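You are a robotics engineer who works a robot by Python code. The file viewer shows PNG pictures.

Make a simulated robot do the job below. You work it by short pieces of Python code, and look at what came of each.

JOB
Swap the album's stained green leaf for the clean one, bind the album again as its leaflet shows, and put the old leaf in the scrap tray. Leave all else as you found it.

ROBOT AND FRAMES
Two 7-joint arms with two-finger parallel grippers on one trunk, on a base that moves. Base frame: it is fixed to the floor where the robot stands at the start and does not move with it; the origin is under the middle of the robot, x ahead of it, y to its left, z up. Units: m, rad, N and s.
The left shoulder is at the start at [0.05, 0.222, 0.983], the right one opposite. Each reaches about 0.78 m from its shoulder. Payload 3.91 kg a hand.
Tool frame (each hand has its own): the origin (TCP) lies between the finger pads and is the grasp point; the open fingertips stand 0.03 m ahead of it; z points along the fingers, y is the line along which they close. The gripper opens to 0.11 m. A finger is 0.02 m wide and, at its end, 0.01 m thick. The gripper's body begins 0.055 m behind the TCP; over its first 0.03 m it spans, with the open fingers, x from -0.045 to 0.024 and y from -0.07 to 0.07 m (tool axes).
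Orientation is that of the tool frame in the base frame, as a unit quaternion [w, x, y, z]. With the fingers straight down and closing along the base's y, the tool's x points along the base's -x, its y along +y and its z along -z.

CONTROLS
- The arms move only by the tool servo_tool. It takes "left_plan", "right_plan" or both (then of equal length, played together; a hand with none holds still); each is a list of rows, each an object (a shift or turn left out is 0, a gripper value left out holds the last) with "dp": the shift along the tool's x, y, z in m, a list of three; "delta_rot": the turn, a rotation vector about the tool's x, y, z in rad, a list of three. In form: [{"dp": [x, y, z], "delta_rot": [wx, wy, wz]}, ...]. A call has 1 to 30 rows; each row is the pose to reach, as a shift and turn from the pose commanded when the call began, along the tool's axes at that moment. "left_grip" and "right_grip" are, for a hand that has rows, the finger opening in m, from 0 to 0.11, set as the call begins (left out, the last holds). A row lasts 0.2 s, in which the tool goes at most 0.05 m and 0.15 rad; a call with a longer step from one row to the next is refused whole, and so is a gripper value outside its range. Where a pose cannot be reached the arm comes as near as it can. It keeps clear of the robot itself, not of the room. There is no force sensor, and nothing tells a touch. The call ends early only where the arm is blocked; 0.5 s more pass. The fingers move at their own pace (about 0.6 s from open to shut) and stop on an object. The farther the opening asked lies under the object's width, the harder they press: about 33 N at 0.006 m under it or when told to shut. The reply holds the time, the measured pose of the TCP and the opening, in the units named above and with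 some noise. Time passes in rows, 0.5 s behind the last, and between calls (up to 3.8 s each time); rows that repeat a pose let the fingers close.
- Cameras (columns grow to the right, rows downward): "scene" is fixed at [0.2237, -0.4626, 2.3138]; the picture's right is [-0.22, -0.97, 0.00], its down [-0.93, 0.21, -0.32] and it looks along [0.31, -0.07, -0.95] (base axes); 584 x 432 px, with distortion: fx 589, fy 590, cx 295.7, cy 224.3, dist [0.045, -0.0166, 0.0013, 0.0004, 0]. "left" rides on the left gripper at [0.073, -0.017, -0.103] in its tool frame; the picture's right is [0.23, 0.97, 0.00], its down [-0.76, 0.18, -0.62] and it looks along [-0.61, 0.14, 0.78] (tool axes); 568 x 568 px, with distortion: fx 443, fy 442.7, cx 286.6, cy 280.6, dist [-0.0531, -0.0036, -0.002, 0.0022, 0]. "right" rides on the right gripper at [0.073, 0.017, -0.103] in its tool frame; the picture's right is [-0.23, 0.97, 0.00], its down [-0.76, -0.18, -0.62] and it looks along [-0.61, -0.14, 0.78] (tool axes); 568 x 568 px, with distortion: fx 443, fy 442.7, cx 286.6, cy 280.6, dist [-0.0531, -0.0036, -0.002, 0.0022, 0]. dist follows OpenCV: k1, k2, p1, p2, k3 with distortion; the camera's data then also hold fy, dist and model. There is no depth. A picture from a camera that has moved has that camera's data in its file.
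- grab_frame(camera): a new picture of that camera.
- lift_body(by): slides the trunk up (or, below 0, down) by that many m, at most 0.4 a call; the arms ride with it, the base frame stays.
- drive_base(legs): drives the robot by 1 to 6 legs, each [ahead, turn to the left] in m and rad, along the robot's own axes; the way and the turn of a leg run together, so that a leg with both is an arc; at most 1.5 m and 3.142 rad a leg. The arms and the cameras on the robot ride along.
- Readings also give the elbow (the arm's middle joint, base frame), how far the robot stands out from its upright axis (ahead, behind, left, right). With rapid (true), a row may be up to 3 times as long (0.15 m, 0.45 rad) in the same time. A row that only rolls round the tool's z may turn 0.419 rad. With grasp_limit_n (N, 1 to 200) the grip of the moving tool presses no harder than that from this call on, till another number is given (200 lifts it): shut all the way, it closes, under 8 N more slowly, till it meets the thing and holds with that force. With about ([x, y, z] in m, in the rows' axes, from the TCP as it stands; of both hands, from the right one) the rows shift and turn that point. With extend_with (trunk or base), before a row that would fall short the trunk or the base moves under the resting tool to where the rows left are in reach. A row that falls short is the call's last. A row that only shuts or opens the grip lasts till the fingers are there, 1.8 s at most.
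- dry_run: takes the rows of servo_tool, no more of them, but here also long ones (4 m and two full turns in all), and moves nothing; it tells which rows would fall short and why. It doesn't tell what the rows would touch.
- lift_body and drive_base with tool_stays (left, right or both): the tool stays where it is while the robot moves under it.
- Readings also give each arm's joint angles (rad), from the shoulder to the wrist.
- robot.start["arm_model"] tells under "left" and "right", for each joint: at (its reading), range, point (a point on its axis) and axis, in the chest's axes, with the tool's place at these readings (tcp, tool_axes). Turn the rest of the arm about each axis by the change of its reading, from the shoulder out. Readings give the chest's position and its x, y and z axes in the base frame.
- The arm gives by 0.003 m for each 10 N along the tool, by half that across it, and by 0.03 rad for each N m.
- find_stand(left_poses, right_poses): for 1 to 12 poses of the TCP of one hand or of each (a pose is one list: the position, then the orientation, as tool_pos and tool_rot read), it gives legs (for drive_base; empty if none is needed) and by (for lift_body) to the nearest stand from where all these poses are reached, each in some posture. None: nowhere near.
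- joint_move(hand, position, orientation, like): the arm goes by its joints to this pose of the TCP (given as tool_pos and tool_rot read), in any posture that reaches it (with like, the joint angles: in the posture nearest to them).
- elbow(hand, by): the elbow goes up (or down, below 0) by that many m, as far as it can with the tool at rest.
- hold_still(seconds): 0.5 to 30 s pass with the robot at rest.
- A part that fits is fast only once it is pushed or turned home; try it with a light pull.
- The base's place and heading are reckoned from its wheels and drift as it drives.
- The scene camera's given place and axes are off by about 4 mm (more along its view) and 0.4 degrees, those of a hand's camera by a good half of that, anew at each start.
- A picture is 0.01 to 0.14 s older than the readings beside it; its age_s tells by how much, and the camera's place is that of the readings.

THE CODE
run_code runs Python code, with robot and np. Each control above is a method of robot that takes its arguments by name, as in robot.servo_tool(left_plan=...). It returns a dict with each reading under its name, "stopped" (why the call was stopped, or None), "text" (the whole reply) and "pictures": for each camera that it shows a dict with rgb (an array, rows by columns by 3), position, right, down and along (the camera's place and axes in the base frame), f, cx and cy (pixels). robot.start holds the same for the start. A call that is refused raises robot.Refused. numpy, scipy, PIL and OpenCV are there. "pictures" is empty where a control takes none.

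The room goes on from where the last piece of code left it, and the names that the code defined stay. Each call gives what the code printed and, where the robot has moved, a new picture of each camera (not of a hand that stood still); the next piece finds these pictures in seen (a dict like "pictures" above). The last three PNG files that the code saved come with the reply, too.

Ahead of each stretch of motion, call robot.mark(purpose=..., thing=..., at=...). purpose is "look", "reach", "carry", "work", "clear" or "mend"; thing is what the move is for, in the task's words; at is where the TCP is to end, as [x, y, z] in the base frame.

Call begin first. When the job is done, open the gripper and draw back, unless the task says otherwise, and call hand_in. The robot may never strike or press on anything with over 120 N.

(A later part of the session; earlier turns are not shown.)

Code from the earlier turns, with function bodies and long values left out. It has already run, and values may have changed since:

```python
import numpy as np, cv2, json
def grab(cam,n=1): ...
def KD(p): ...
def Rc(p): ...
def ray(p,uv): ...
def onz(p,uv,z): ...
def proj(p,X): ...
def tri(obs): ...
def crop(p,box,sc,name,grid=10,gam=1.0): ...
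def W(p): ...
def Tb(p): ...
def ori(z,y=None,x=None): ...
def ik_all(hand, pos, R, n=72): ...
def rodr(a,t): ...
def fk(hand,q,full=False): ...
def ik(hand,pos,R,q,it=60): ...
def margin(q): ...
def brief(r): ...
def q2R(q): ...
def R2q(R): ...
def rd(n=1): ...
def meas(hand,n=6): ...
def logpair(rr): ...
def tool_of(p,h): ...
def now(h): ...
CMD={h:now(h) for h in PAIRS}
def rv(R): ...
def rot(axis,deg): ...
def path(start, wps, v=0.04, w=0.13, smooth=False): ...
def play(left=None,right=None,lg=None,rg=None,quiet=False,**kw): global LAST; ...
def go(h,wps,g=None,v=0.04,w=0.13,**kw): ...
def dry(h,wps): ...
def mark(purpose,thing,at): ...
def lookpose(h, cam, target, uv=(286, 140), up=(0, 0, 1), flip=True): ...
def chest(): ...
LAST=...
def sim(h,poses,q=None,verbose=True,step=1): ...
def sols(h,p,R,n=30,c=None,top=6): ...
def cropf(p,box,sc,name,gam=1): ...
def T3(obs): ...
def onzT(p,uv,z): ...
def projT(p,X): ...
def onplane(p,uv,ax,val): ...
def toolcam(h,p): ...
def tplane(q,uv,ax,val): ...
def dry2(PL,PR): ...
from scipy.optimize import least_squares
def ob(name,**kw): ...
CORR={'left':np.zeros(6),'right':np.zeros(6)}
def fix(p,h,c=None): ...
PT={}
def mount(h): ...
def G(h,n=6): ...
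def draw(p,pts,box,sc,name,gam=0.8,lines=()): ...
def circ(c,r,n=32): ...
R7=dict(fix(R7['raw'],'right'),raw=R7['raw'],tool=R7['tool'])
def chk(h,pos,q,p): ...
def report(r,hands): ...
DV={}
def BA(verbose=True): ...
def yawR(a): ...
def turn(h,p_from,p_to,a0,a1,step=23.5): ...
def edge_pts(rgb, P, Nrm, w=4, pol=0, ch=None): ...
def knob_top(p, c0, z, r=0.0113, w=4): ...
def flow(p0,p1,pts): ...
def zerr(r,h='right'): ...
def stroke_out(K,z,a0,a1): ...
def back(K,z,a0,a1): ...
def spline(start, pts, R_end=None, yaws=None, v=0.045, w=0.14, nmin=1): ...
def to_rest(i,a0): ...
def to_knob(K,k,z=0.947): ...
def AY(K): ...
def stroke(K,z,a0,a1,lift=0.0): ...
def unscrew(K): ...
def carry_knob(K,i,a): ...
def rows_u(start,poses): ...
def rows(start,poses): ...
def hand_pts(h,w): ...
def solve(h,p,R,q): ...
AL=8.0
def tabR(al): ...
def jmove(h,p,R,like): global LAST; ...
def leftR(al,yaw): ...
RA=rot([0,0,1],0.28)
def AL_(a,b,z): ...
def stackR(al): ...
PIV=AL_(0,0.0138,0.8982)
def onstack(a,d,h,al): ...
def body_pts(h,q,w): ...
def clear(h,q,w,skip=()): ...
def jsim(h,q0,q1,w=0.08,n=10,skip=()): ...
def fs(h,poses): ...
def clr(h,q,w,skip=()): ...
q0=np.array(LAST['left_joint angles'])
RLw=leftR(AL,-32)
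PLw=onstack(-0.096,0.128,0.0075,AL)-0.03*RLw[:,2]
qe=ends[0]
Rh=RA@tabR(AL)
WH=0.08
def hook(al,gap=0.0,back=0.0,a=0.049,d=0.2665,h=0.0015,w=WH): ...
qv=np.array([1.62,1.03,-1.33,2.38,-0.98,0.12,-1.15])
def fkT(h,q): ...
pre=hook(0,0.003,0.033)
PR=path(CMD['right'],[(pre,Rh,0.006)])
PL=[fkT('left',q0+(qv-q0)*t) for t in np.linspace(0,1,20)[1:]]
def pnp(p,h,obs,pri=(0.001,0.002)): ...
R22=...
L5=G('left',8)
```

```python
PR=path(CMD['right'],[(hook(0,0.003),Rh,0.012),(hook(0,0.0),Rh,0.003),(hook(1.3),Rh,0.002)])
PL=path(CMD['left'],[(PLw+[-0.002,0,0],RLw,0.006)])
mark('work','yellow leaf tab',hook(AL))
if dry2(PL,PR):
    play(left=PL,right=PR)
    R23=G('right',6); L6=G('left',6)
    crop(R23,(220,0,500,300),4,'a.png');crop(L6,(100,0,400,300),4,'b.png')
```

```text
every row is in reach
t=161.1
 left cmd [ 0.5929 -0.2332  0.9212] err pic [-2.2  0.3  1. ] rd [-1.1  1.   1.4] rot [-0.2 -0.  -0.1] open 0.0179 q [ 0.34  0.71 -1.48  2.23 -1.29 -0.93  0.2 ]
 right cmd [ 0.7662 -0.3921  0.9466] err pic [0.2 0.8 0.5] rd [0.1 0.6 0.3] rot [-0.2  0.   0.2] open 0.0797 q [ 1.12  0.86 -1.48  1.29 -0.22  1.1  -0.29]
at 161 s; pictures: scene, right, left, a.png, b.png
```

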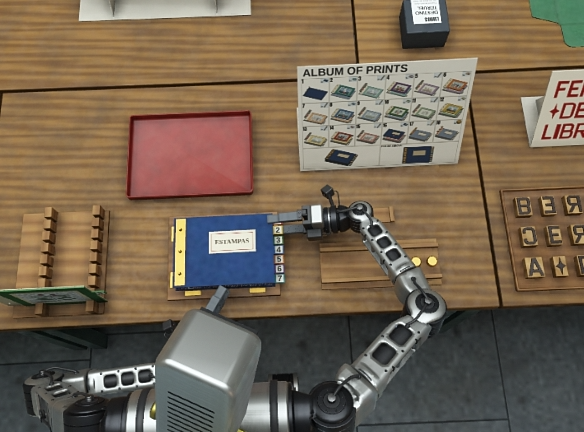

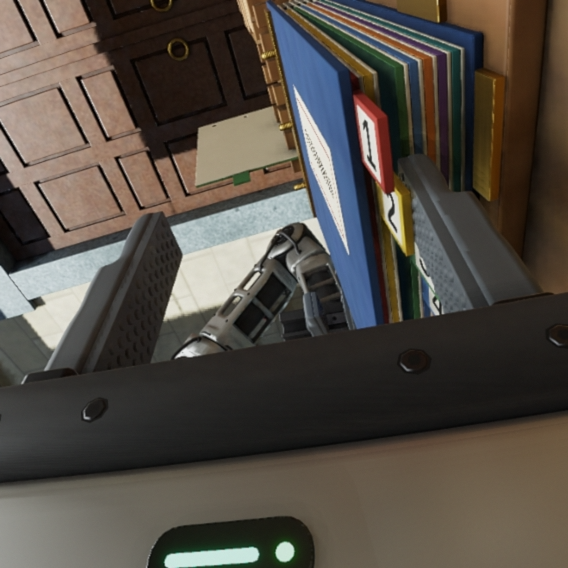

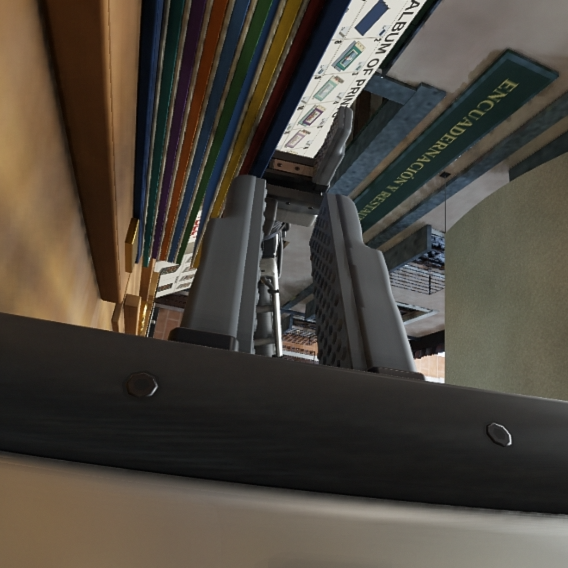

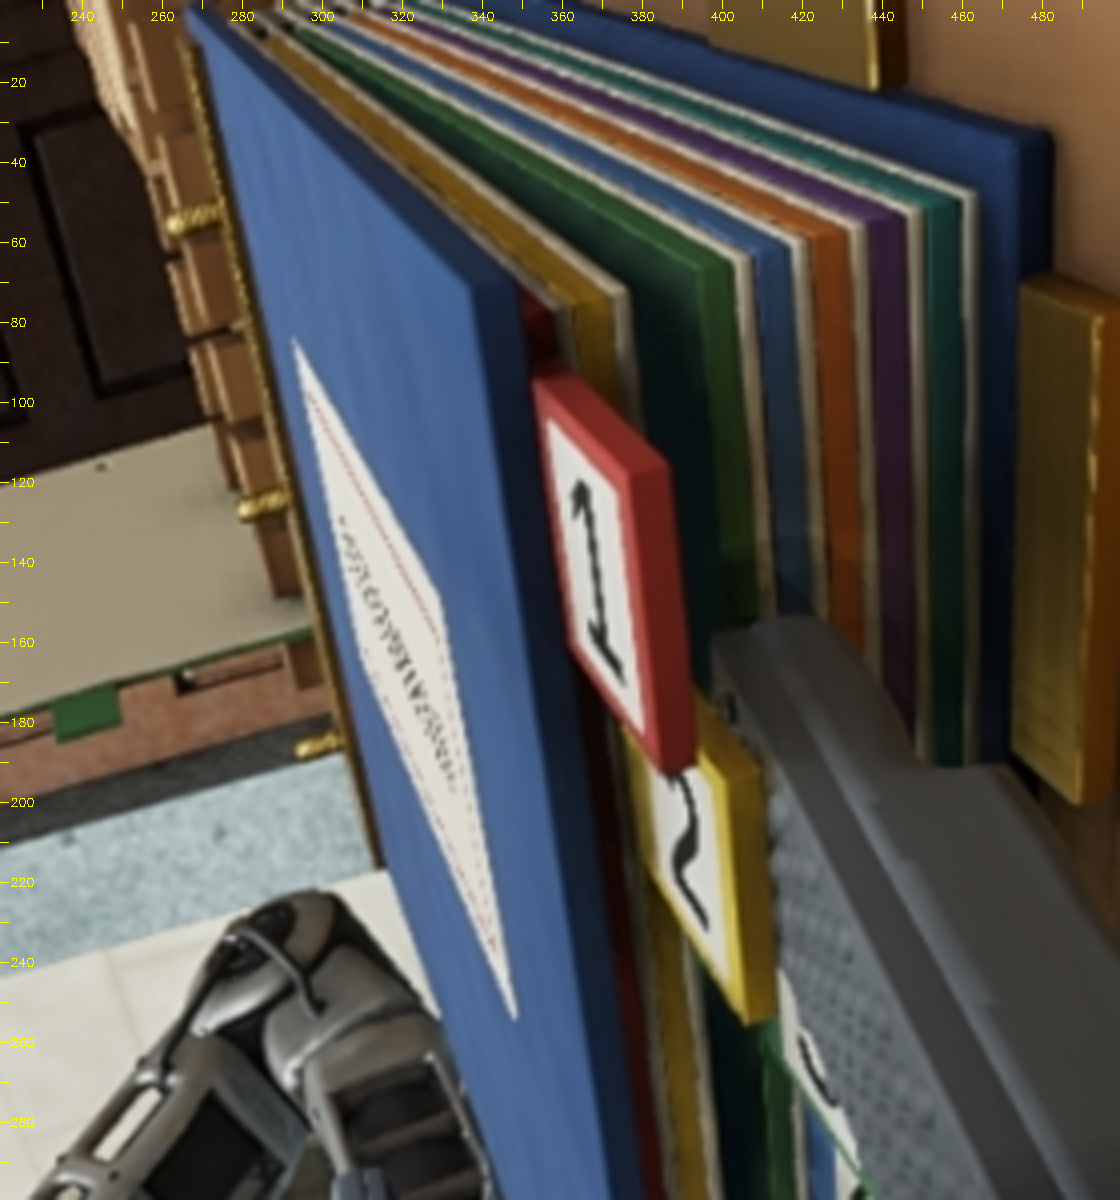

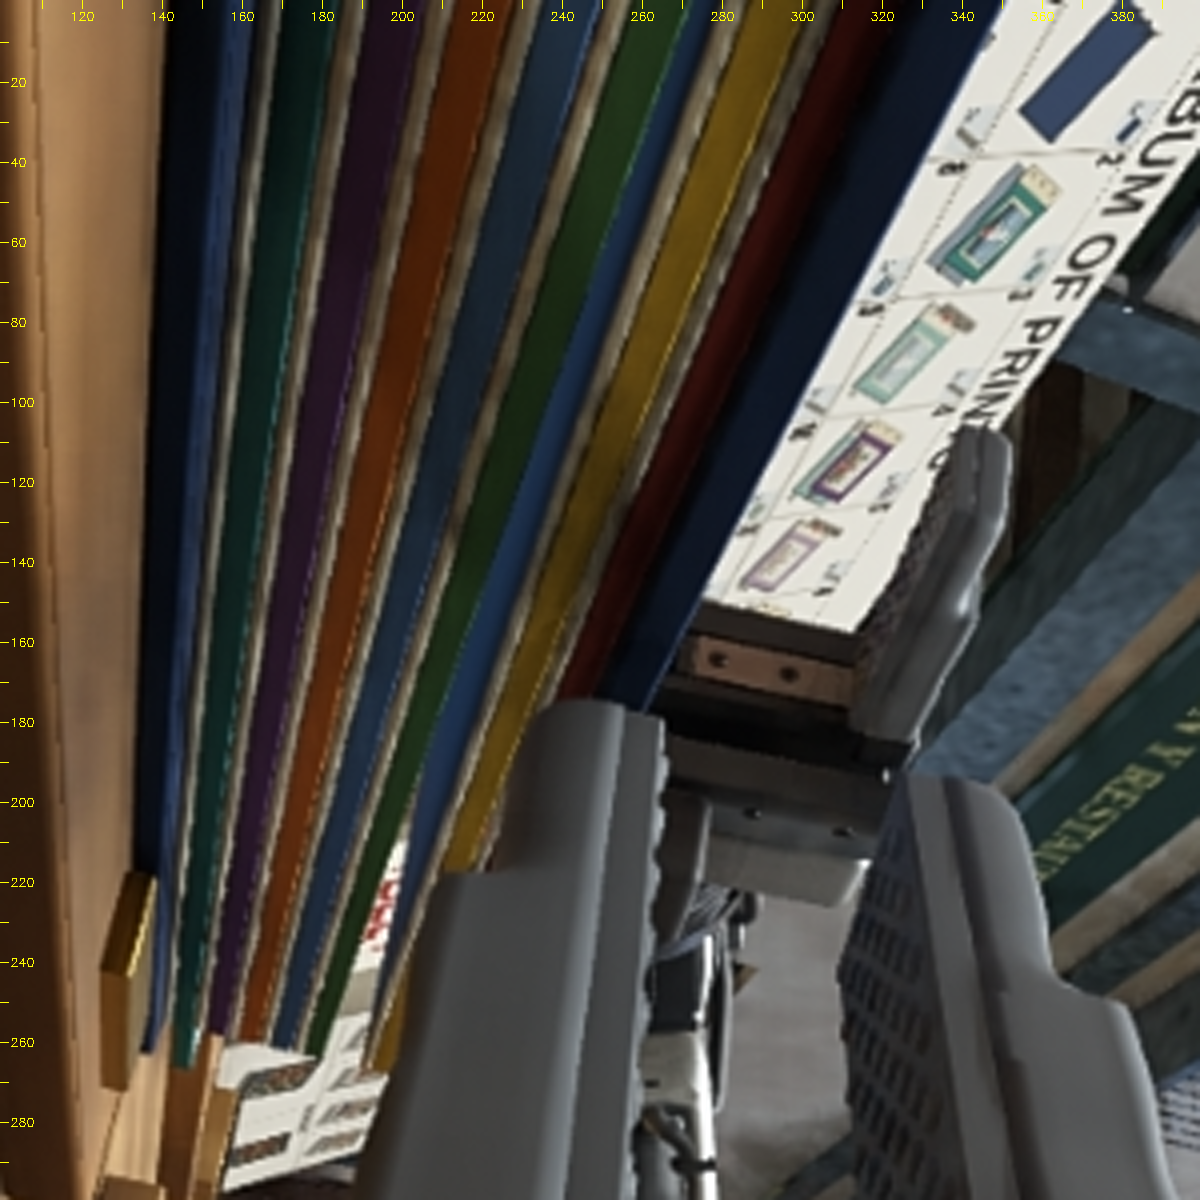

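```python
al=1.3
for a2 in (4.0,6.0,8.0):
    ps=[(hook(x),Rh) for x in np.linspace(al,a2,4)[1:]]; al=a2
    r=play(right=ps); e=zerr(r)
    if e<-0.002: print('held back',e); break
R24=G('right',6); L7=G('left',6)
crop(R24,(220,0,568,300),4,'a.png');crop(L7,(100,0,420,300),4,'b.png')
```

```text
t=162.0
 right cmd [ 0.7661 -0.3914  0.9591] err pic [0.3 0.4 0.6] rd [-0.6 -0.5  1.1] rot [-0.1 -0.1  0.2] open 0.0797 q [ 1.14  0.88 -1.47  1.32 -0.22  1.09 -0.26]
t=162.9
 right cmd [ 0.7661 -0.3906  0.9684] err pic [ 0.1 -0.  -0. ] rd [0.4 0.2 0.9] rot [-0.1  0.   0.1] open 0.0797 q [ 1.16  0.89 -1.47  1.34 -0.22  1.08 -0.24]
t=163.8
 right cmd [ 0.7661 -0.3894  0.9776] err pic [-0.2  0.6  0.7] rd [0.3 0.4 0.3] rot [-0.2  0.1  0.1] open 0.0797 q [ 1.17  0.9  -1.47  1.36 -0.23  1.07 -0.21]
at 164 s; pictures: scene, right, a.png, b.png
```

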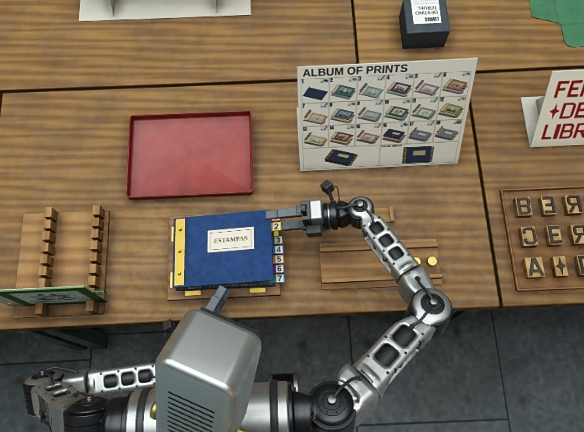

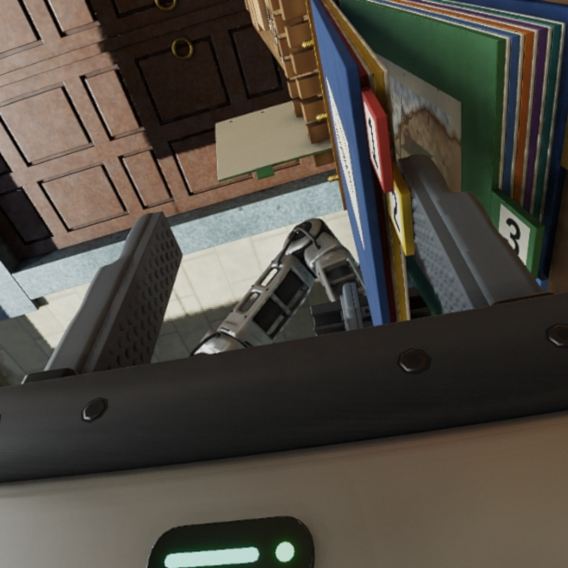

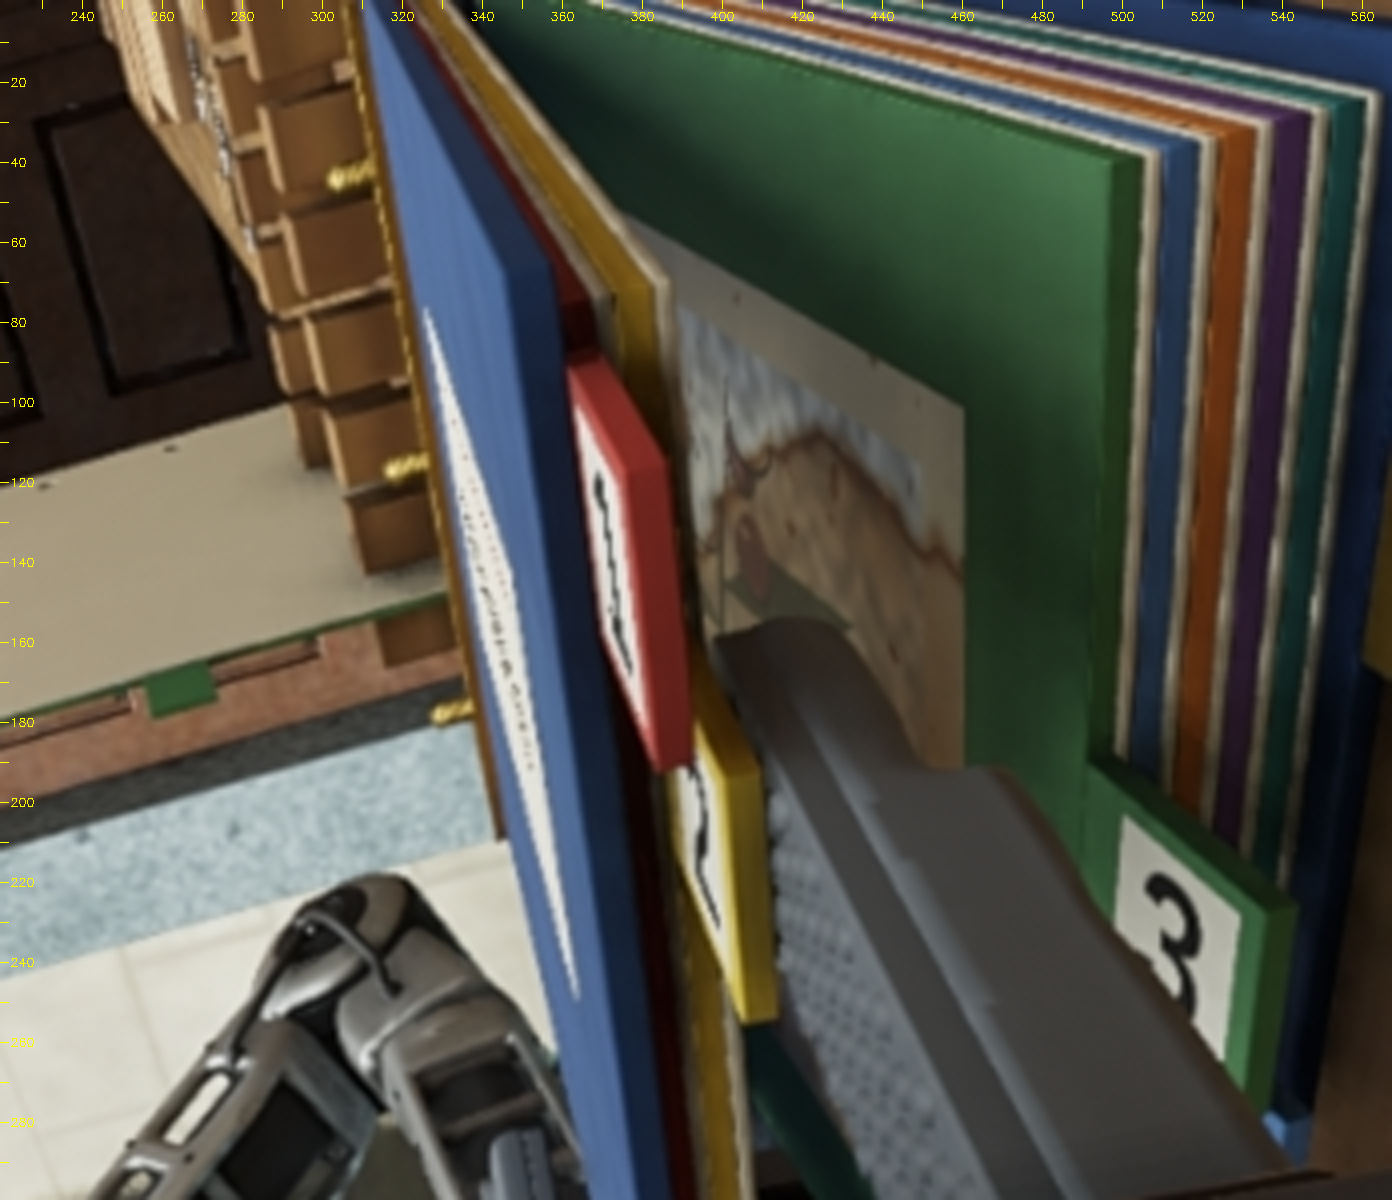

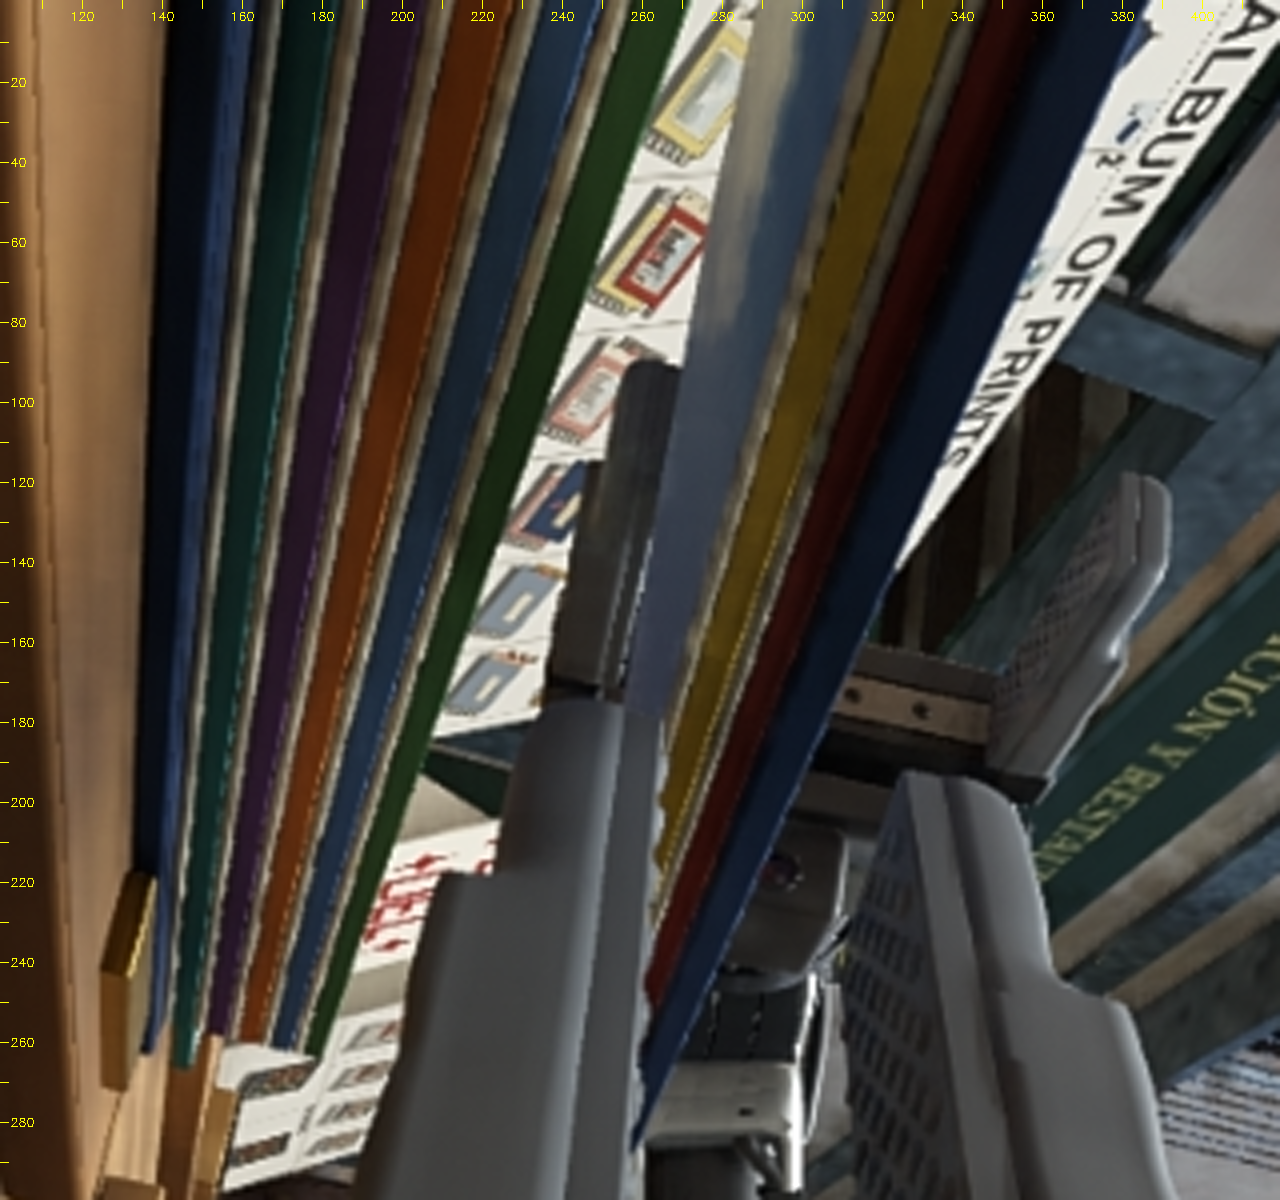

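```python
def ray_plane(p,uv,P0,N):
    o,d=ray(p,uv); o=Tb(o);d=Tb(d); return o+d*((P0-o)@N)/(d@N)
def line_edge(p,a,b,w=2.5,n=25,**kw):
    a=np.array(a,float);b=np.array(b,float); P=np.linspace(a,b,n); t=(b-a)/np.linalg.norm(b-a); N=np.tile([-t[1],t[0]],(n,1))
    return edge_pts(p['rgb'],P,N,w=w,**kw)[0]
eu=RA[:,0]; Rs=stackR(AL)
for nm,a,b,aa in (('green top',(270,3),(183,255),-0.085),('yellow bottom',(314.5,3),(267,170),-0.085),('cover top',(384.5,3),(262,275),-0.0885),('back top',(161,3),(141.5,210),-0.0885)):
    E=line_edge(L7,a,b); X=np.array([ray_plane(L7,e,AL_(aa,0,0),eu) for e in E])
    Y=(X-PIV)@Rs
    print(nm,X[[0,12,24]].round(4).tolist(),'h in stack frame',(Y[[0,6,12,18,24],2]*1e3).round(1))
print('left tool (pic)',L7['tool'][0],((L7['tool'][0]-PIV)@Rs*1e3).round(1),' cmd',((CMD['left'][0]-PIV)@Rs*1e3).round(1))
```

```text
green top [[0.6312, -0.1912, 0.8981], [0.6314, -0.2373, 0.8982], [0.6319, -0.3514, 0.8982]] h in stack frame [ -9.5 -12.3 -15.9 -22.  -31.7]
yellow bottom [[0.6311, -0.1871, 0.9072], [0.6313, -0.212, 0.9107], [0.6315, -0.2521, 0.9168]] h in stack frame [-0.  -0.2  0.   0.1  0.4]
cover top [[0.6276, -0.1787, 0.919], [0.6278, -0.2236, 0.9258], [0.6284, -0.3438, 0.9405]] h in stack frame [12.8 12.8 13.3 13.3 11.1]
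back top [[0.6277, -0.1979, 0.8761], [0.6279, -0.233, 0.8762], [0.6282, -0.302, 0.8748]] h in stack frame [-32.3 -34.4 -37.1 -41.1 -48.1]
left tool (pic) [ 0.5907 -0.2329  0.9222] [-125.7 -111.9    8.5]  cmd [-123.4 -112.1    7.5]
at 164 s; pictures: none, as the robot has not moved
```

```python
HL=0.0068
def Lpose(a_tip,d_tip,yaw,h=HL,al=AL):
    R=leftR(al,yaw); return onstack(a_tip,d_tip,h,al)-0.03*R[:,2],R
RL=leftR(AL,-12); PLp=onstack(-0.066,0.144,HL,AL)
tipf=(PLp+0.03*RL[:,2]-PIV)@Rs; print(tipf)
INS=[Lpose(-0.096,0.138,-32),Lpose(-0.085,0.143,-29),Lpose(-0.073,0.146,-25),Lpose(-0.061,0.148,-20.5),Lpose(-0.049,0.149,-16),(PLp,RL)]
PL=path(CMD['left'],[(p,R,0.008) for p,R in INS])
q=np.array(LAST['left_joint angles'])
for p,R in PL[1::2]:
    q,e=solve('left',p,R,q); print(p.round(4),q.round(2),clear('left',q,0.018,skip=('album',)),clear('left',q,0.018,skip=('album','table')))
print(robot.dry_run(left_plan=rows(CMD['left'],PL))['text'])
```

```text
[-0.0367 -0.1502  0.0068]
[ 0.595  -0.2432  0.9219] [ 0.34  0.67 -1.48  2.21 -1.27 -0.93  0.18] table 0.000 base 0.022
[ 0.6052 -0.2494  0.9228] [ 0.34  0.61 -1.46  2.18 -1.23 -0.97  0.13] table 0.000 base 0.023
[ 0.6163 -0.2542  0.9235] [ 0.33  0.55 -1.43  2.15 -1.19 -1.03  0.07] table 0.000 base 0.024
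[ 0.6274 -0.2582  0.9241] [ 0.33  0.48 -1.41  2.12 -1.17 -1.1   0.03] table 0.001 base 0.022
[ 0.6387 -0.2614  0.9245] [ 0.32  0.41 -1.38  2.08 -1.15 -1.16 -0.01] table 0.001 base 0.014
[ 0.6505 -0.2646  0.925 ] [ 0.32  0.35 -1.36  2.03 -1.14 -1.21 -0.04] table 0.002 base 0.004
every row is in reach
at 164 s; pictures: scene
```

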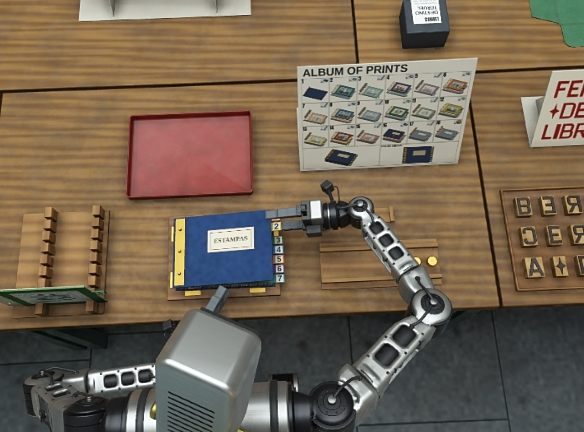

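```python
r7=fix(R7['raw'],'right',CORR['right']+DV['R7'])
E=line_edge(r7,(520,5),(500,295),w=5); print(np.array([onzT(r7,e,0.8615) for e in E])[::6])
HL=0.012; WL=0.028
RL=leftR(AL,-12); PLp=onstack(-0.066,0.144,HL,AL)
INS=[Lpose(-0.097,0.134,-32,HL),Lpose(-0.085,0.143,-29,HL),Lpose(-0.073,0.146,-25,HL),Lpose(-0.061,0.148,-20.5,HL),Lpose(-0.049,0.149,-16,HL),(PLp,RL)]
PL=path(CMD['left'],[(INS[0][0],INS[0][1],0.003)]+[(p,R,0.008) for p,R in INS[1:]])
q=np.array(LAST['left_joint angles'])
for p,R in PL[1::2]:
    q,e=solve('left',p,R,q); print(p.round(4),q.round(2),clear('left',q,WL,skip=('album',)),clear('left',q,WL,skip=('album','table')))
print(robot.dry_run(left_plan=rows(CMD['left'],PL))['text'])
```

```text
[[ 0.5584 -0.1713  0.8615]
 [ 0.5581 -0.144   0.8615]
 [ 0.5584 -0.1118  0.8615]
 [ 0.5579 -0.0724  0.8615]
 [ 0.5577 -0.0226  0.8615]]
[ 0.5936 -0.2367  0.9248] [ 0.34  0.7  -1.48  2.23 -1.27 -0.93  0.18] table 0.001 base 0.021
[ 0.5996 -0.2436  0.9272] [ 0.34  0.65 -1.47  2.22 -1.23 -0.95  0.14] table 0.004 base 0.023
[ 0.6107 -0.2511  0.9283] [ 0.34  0.58 -1.44  2.19 -1.19 -1.01  0.08] table 0.005 base 0.024
[ 0.6218 -0.2555  0.9289] [ 0.33  0.51 -1.42  2.15 -1.16 -1.07  0.03] table 0.006 base 0.024
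[ 0.633  -0.2591  0.9294] [ 0.33  0.45 -1.39  2.11 -1.15 -1.13 -0.01] table 0.005 base 0.018
[ 0.6446 -0.2623  0.9299] [ 0.33  0.38 -1.37  2.07 -1.13 -1.19 -0.04] table 0.007 base 0.009
every row is in reach
at 164 s; pictures: scene
```

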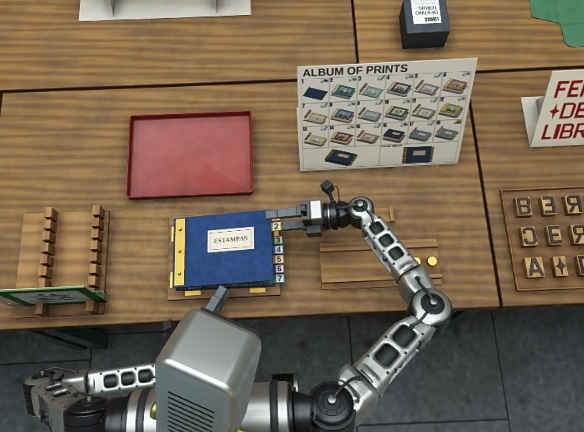

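```python
mark('reach','upper leaves and cover',PLp)
play(left=PL[:2]+[PL[2]],lg=WL)
L8=G('left',4)
E=line_edge(L8,*projT(L8,[onstack(-0.085,0.068,0,AL),onstack(-0.085,0.10,0,AL)]),w=3)
print(((np.array([ray_plane(L8,e,AL_(-0.085,0,0),eu) for e in E])-PIV)@Rs)[::6,2]*1e3, ((L8['tool'][0]-PIV)@Rs*1e3))
crop(L8,(100,0,420,300),4,'b.png')
```

```text
t=164.9
 left cmd [ 0.594  -0.2385  0.9265] err pic [-1.5 -0.7 -0.5] rd [-0.5 -0.1 -0.2] rot [-0.2  0.  -0.1] open 0.0279 q [ 0.34  0.69 -1.47  2.24 -1.26 -0.93  0.17]
[0.2848 0.6181 0.6179 0.7334 0.7779] [-123.9346 -118.7027   11.3786]
at 165 s; pictures: scene, left, b.png
```

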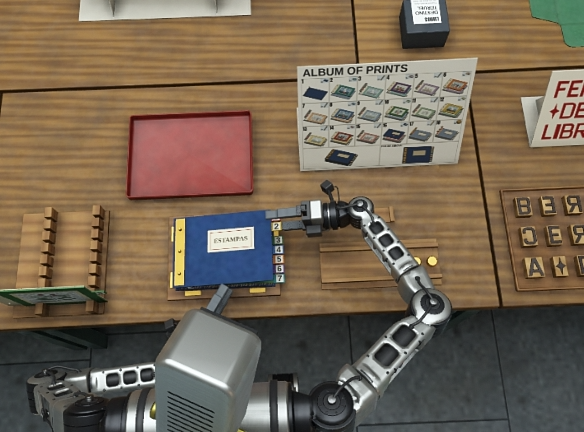

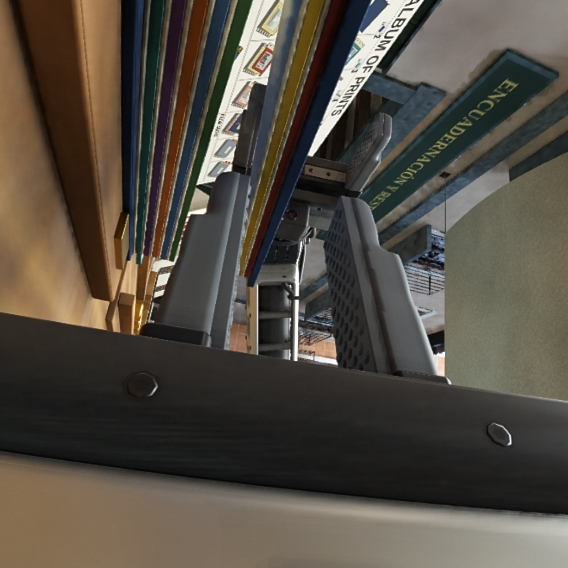

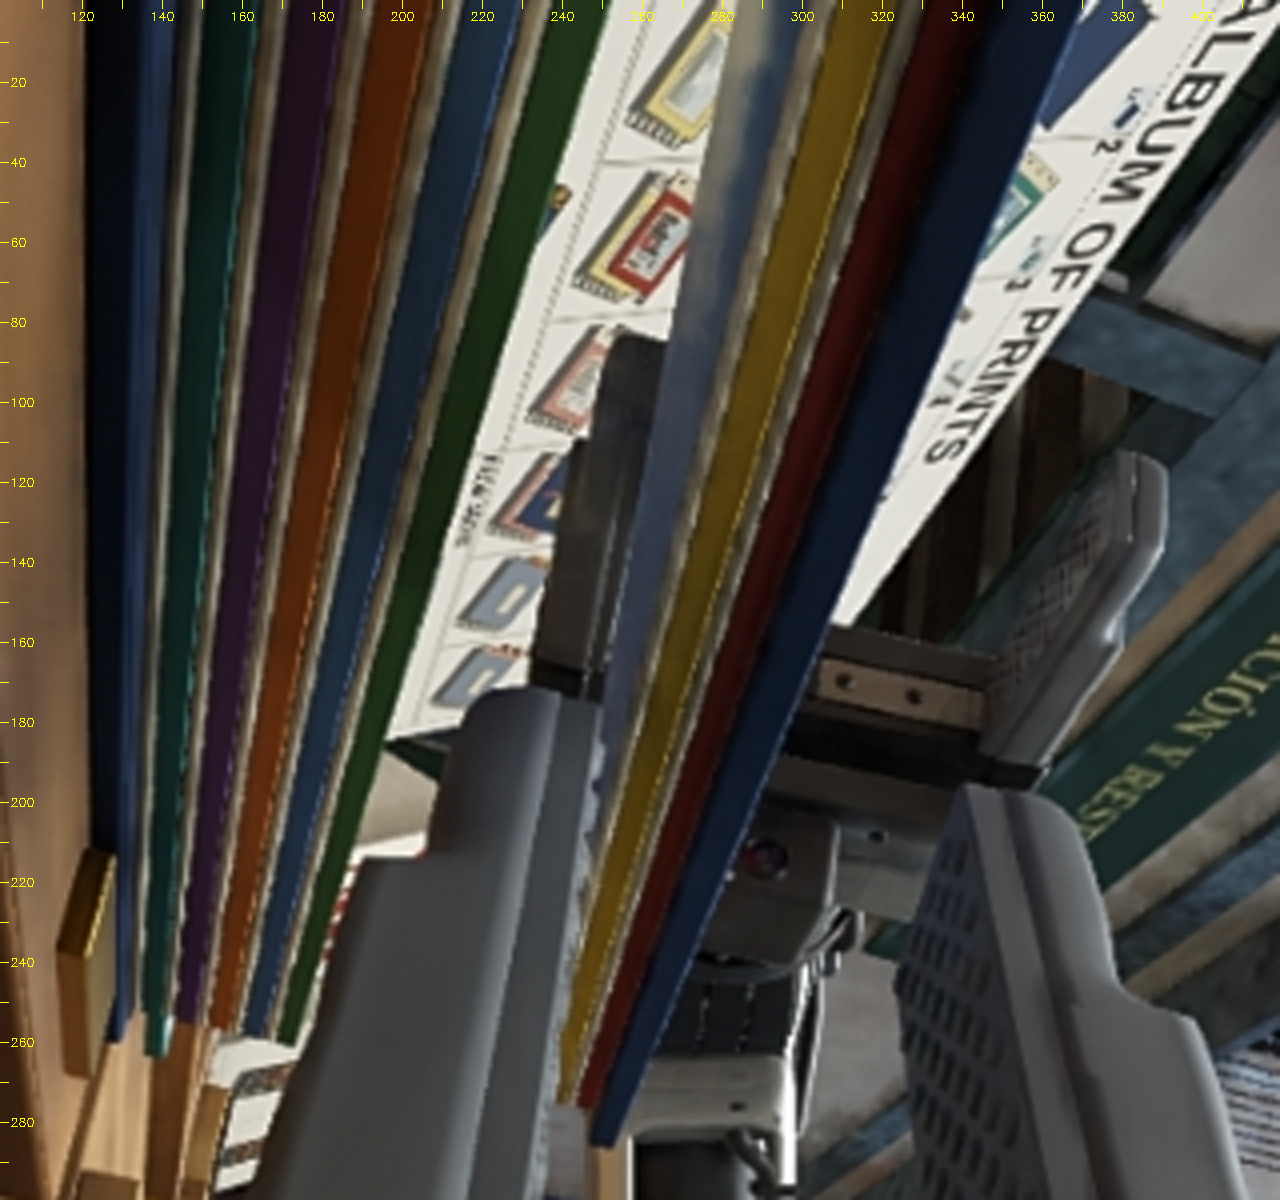

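```python
HL=0.013
PLp=onstack(-0.066,0.145,HL,AL)
INS=[Lpose(-0.085,0.143,-29,HL),Lpose(-0.073,0.147,-25,HL),Lpose(-0.061,0.150,-20.5,HL),Lpose(-0.049,0.151,-16,HL),(PLp,RL)]
play(left=path(CMD['left'],[(p,R,0.008) for p,R in INS]))
L9=G('left',6); R25=G('right',6); S3=grab('scene',10)
crop(L9,(60,0,420,350),3,'b.png'); crop(R25,(220,0,568,300),4,'a.png')
print(flow(R24,R25,[(345,67),(386,70),(386,115),(326,77),(363,249),(497,40)]))
```

```text
t=167.2
 left cmd [ 0.6505 -0.2647  0.9313] err pic [ 0.5 -0.4 -0.1] rd [-0.8  0.2 -0.5] rot [-0.1  0.3  0. ] open 0.0279 q [ 0.33  0.35 -1.35  2.05 -1.12 -1.22 -0.07]
[[ -0.1131  -0.2236]
 [  0.1151   0.209 ]
 [  0.2162   0.0562]
 [  0.1611   0.3324]
 [-21.3649 -17.1954]
 [ -0.782    0.1659]]
at 167 s; pictures: scene, left, b.png, a.png
```

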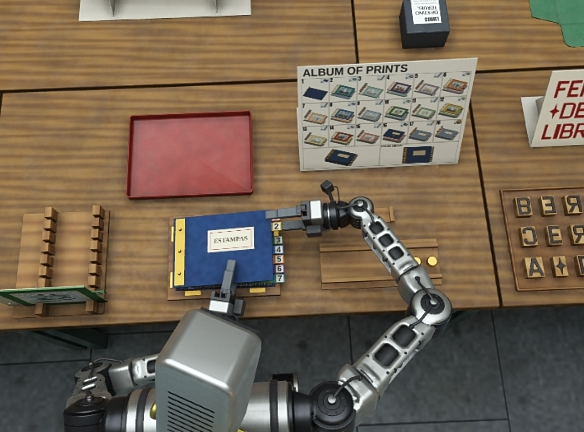

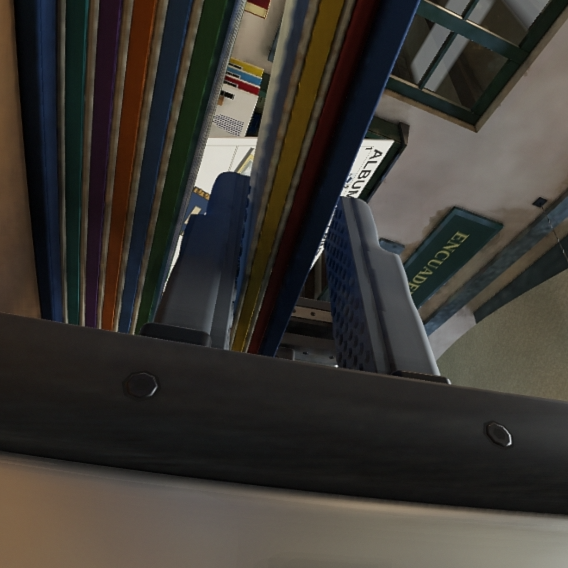

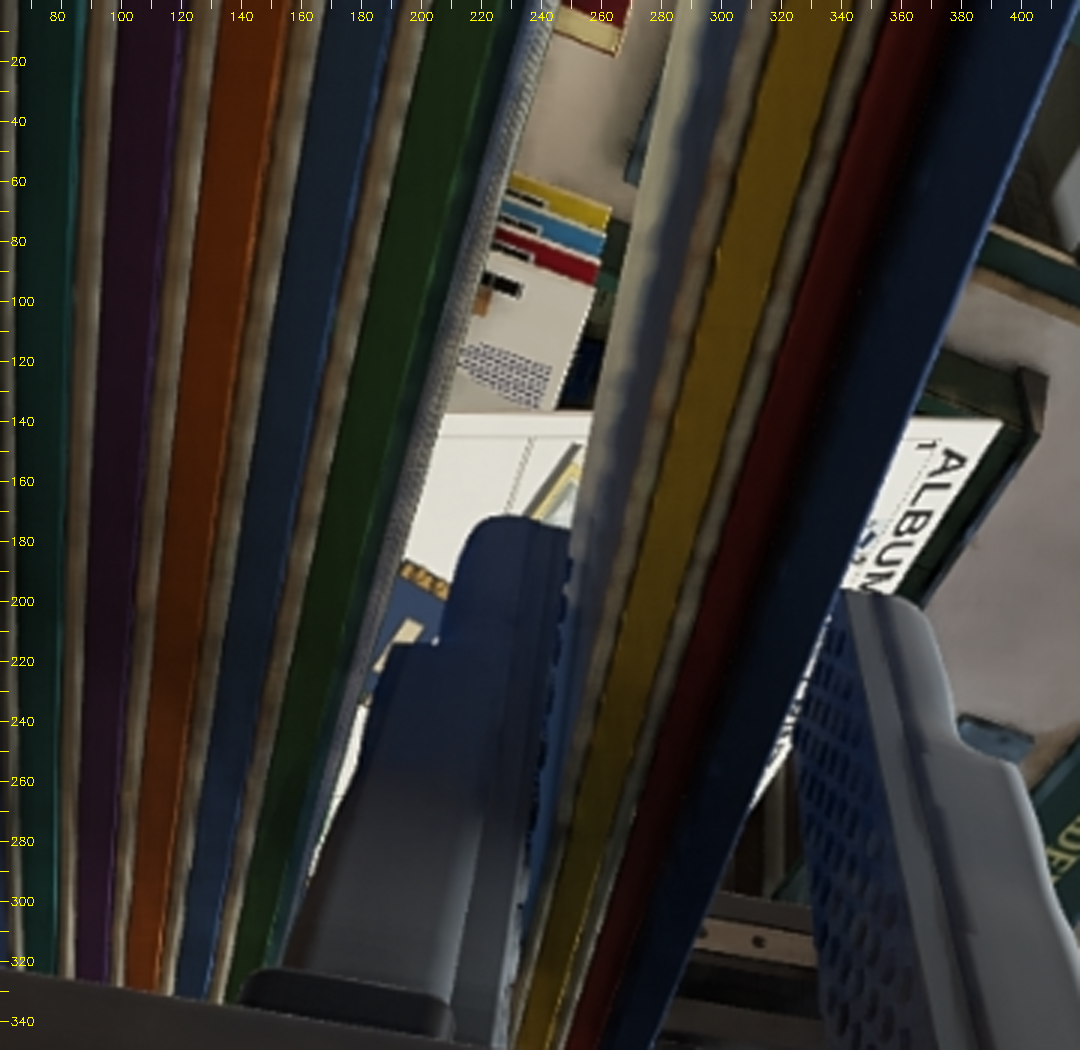

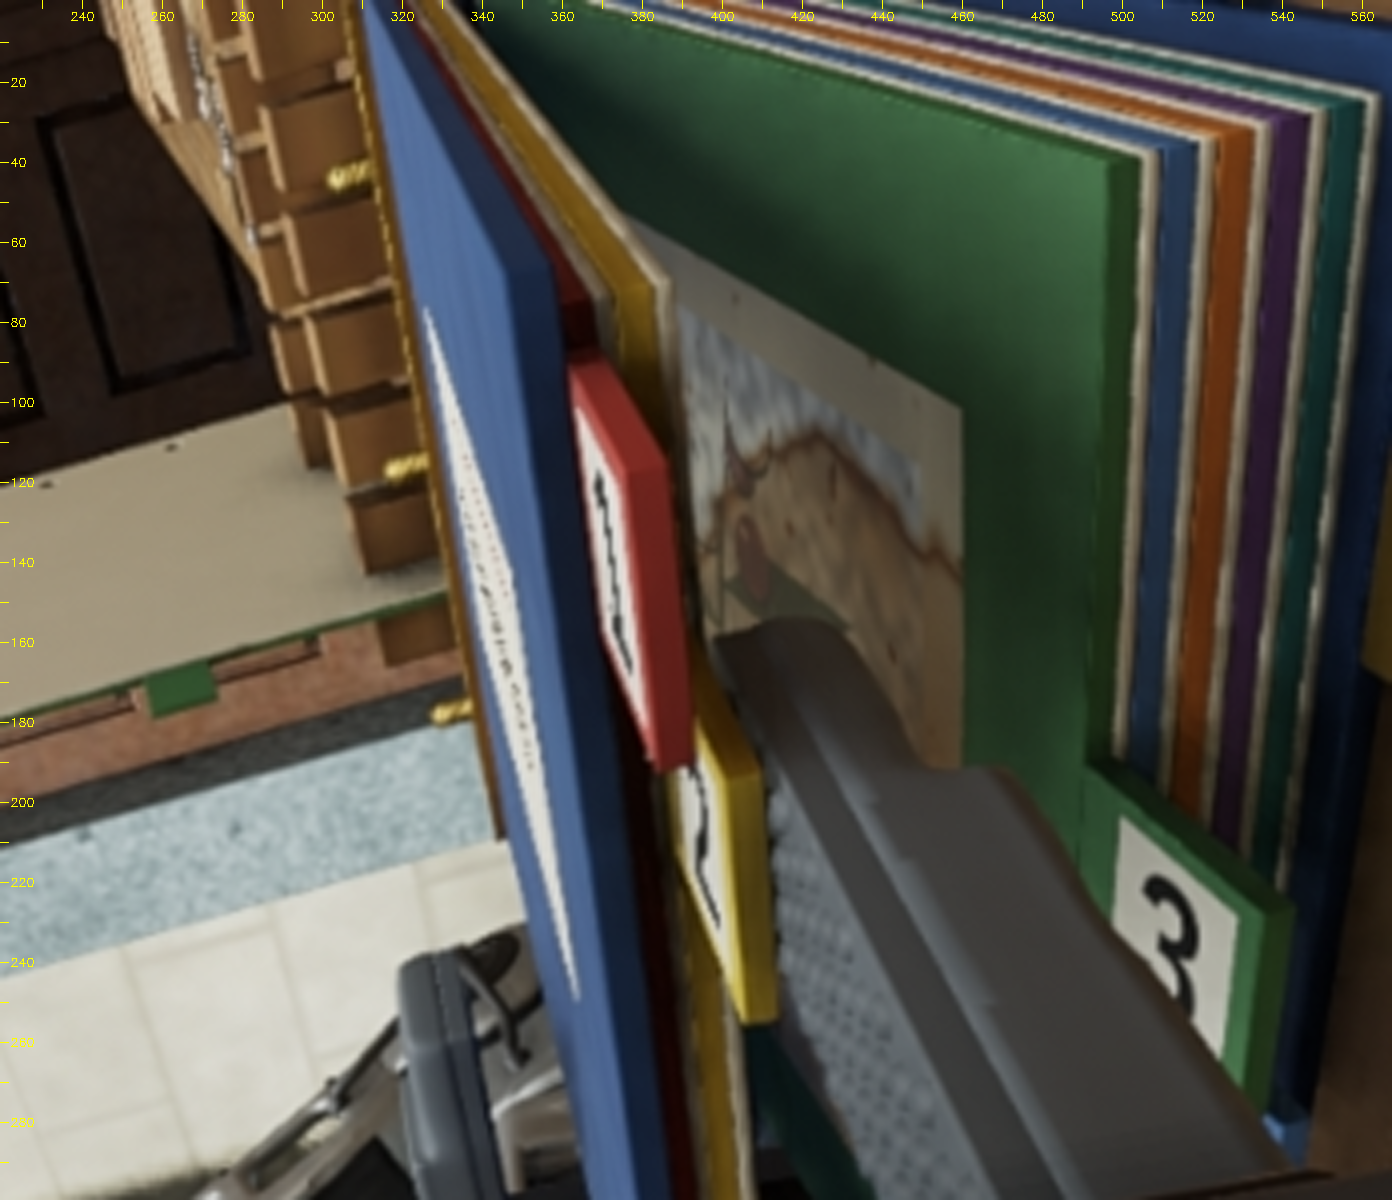

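```python
mark('reach','upper leaves and cover',PLp)
r=go('left',[(None,None)]*3,g=0.0,grasp_limit_n=40)
L10=G('left',6); R26=G('right',6); S4=grab('scene',10)
crop(L10,(60,0,420,350),3,'b.png'); crop(R26,(220,0,568,300),4,'a.png'); crop(S4,(155,195,300,310),8,'c.png')
```

```text
t=172.8
 left cmd [ 0.6505 -0.2647  0.9313] err pic [-1.1  1.  -1.1] rd [-1.3 -1.4 -2. ] rot [-0.6  0.8  0. ] open 0.0123 q [ 0.33  0.35 -1.35  2.06 -1.11 -1.22 -0.06]
at 176 s; pictures: scene, left, b.png, a.png, c.png
```

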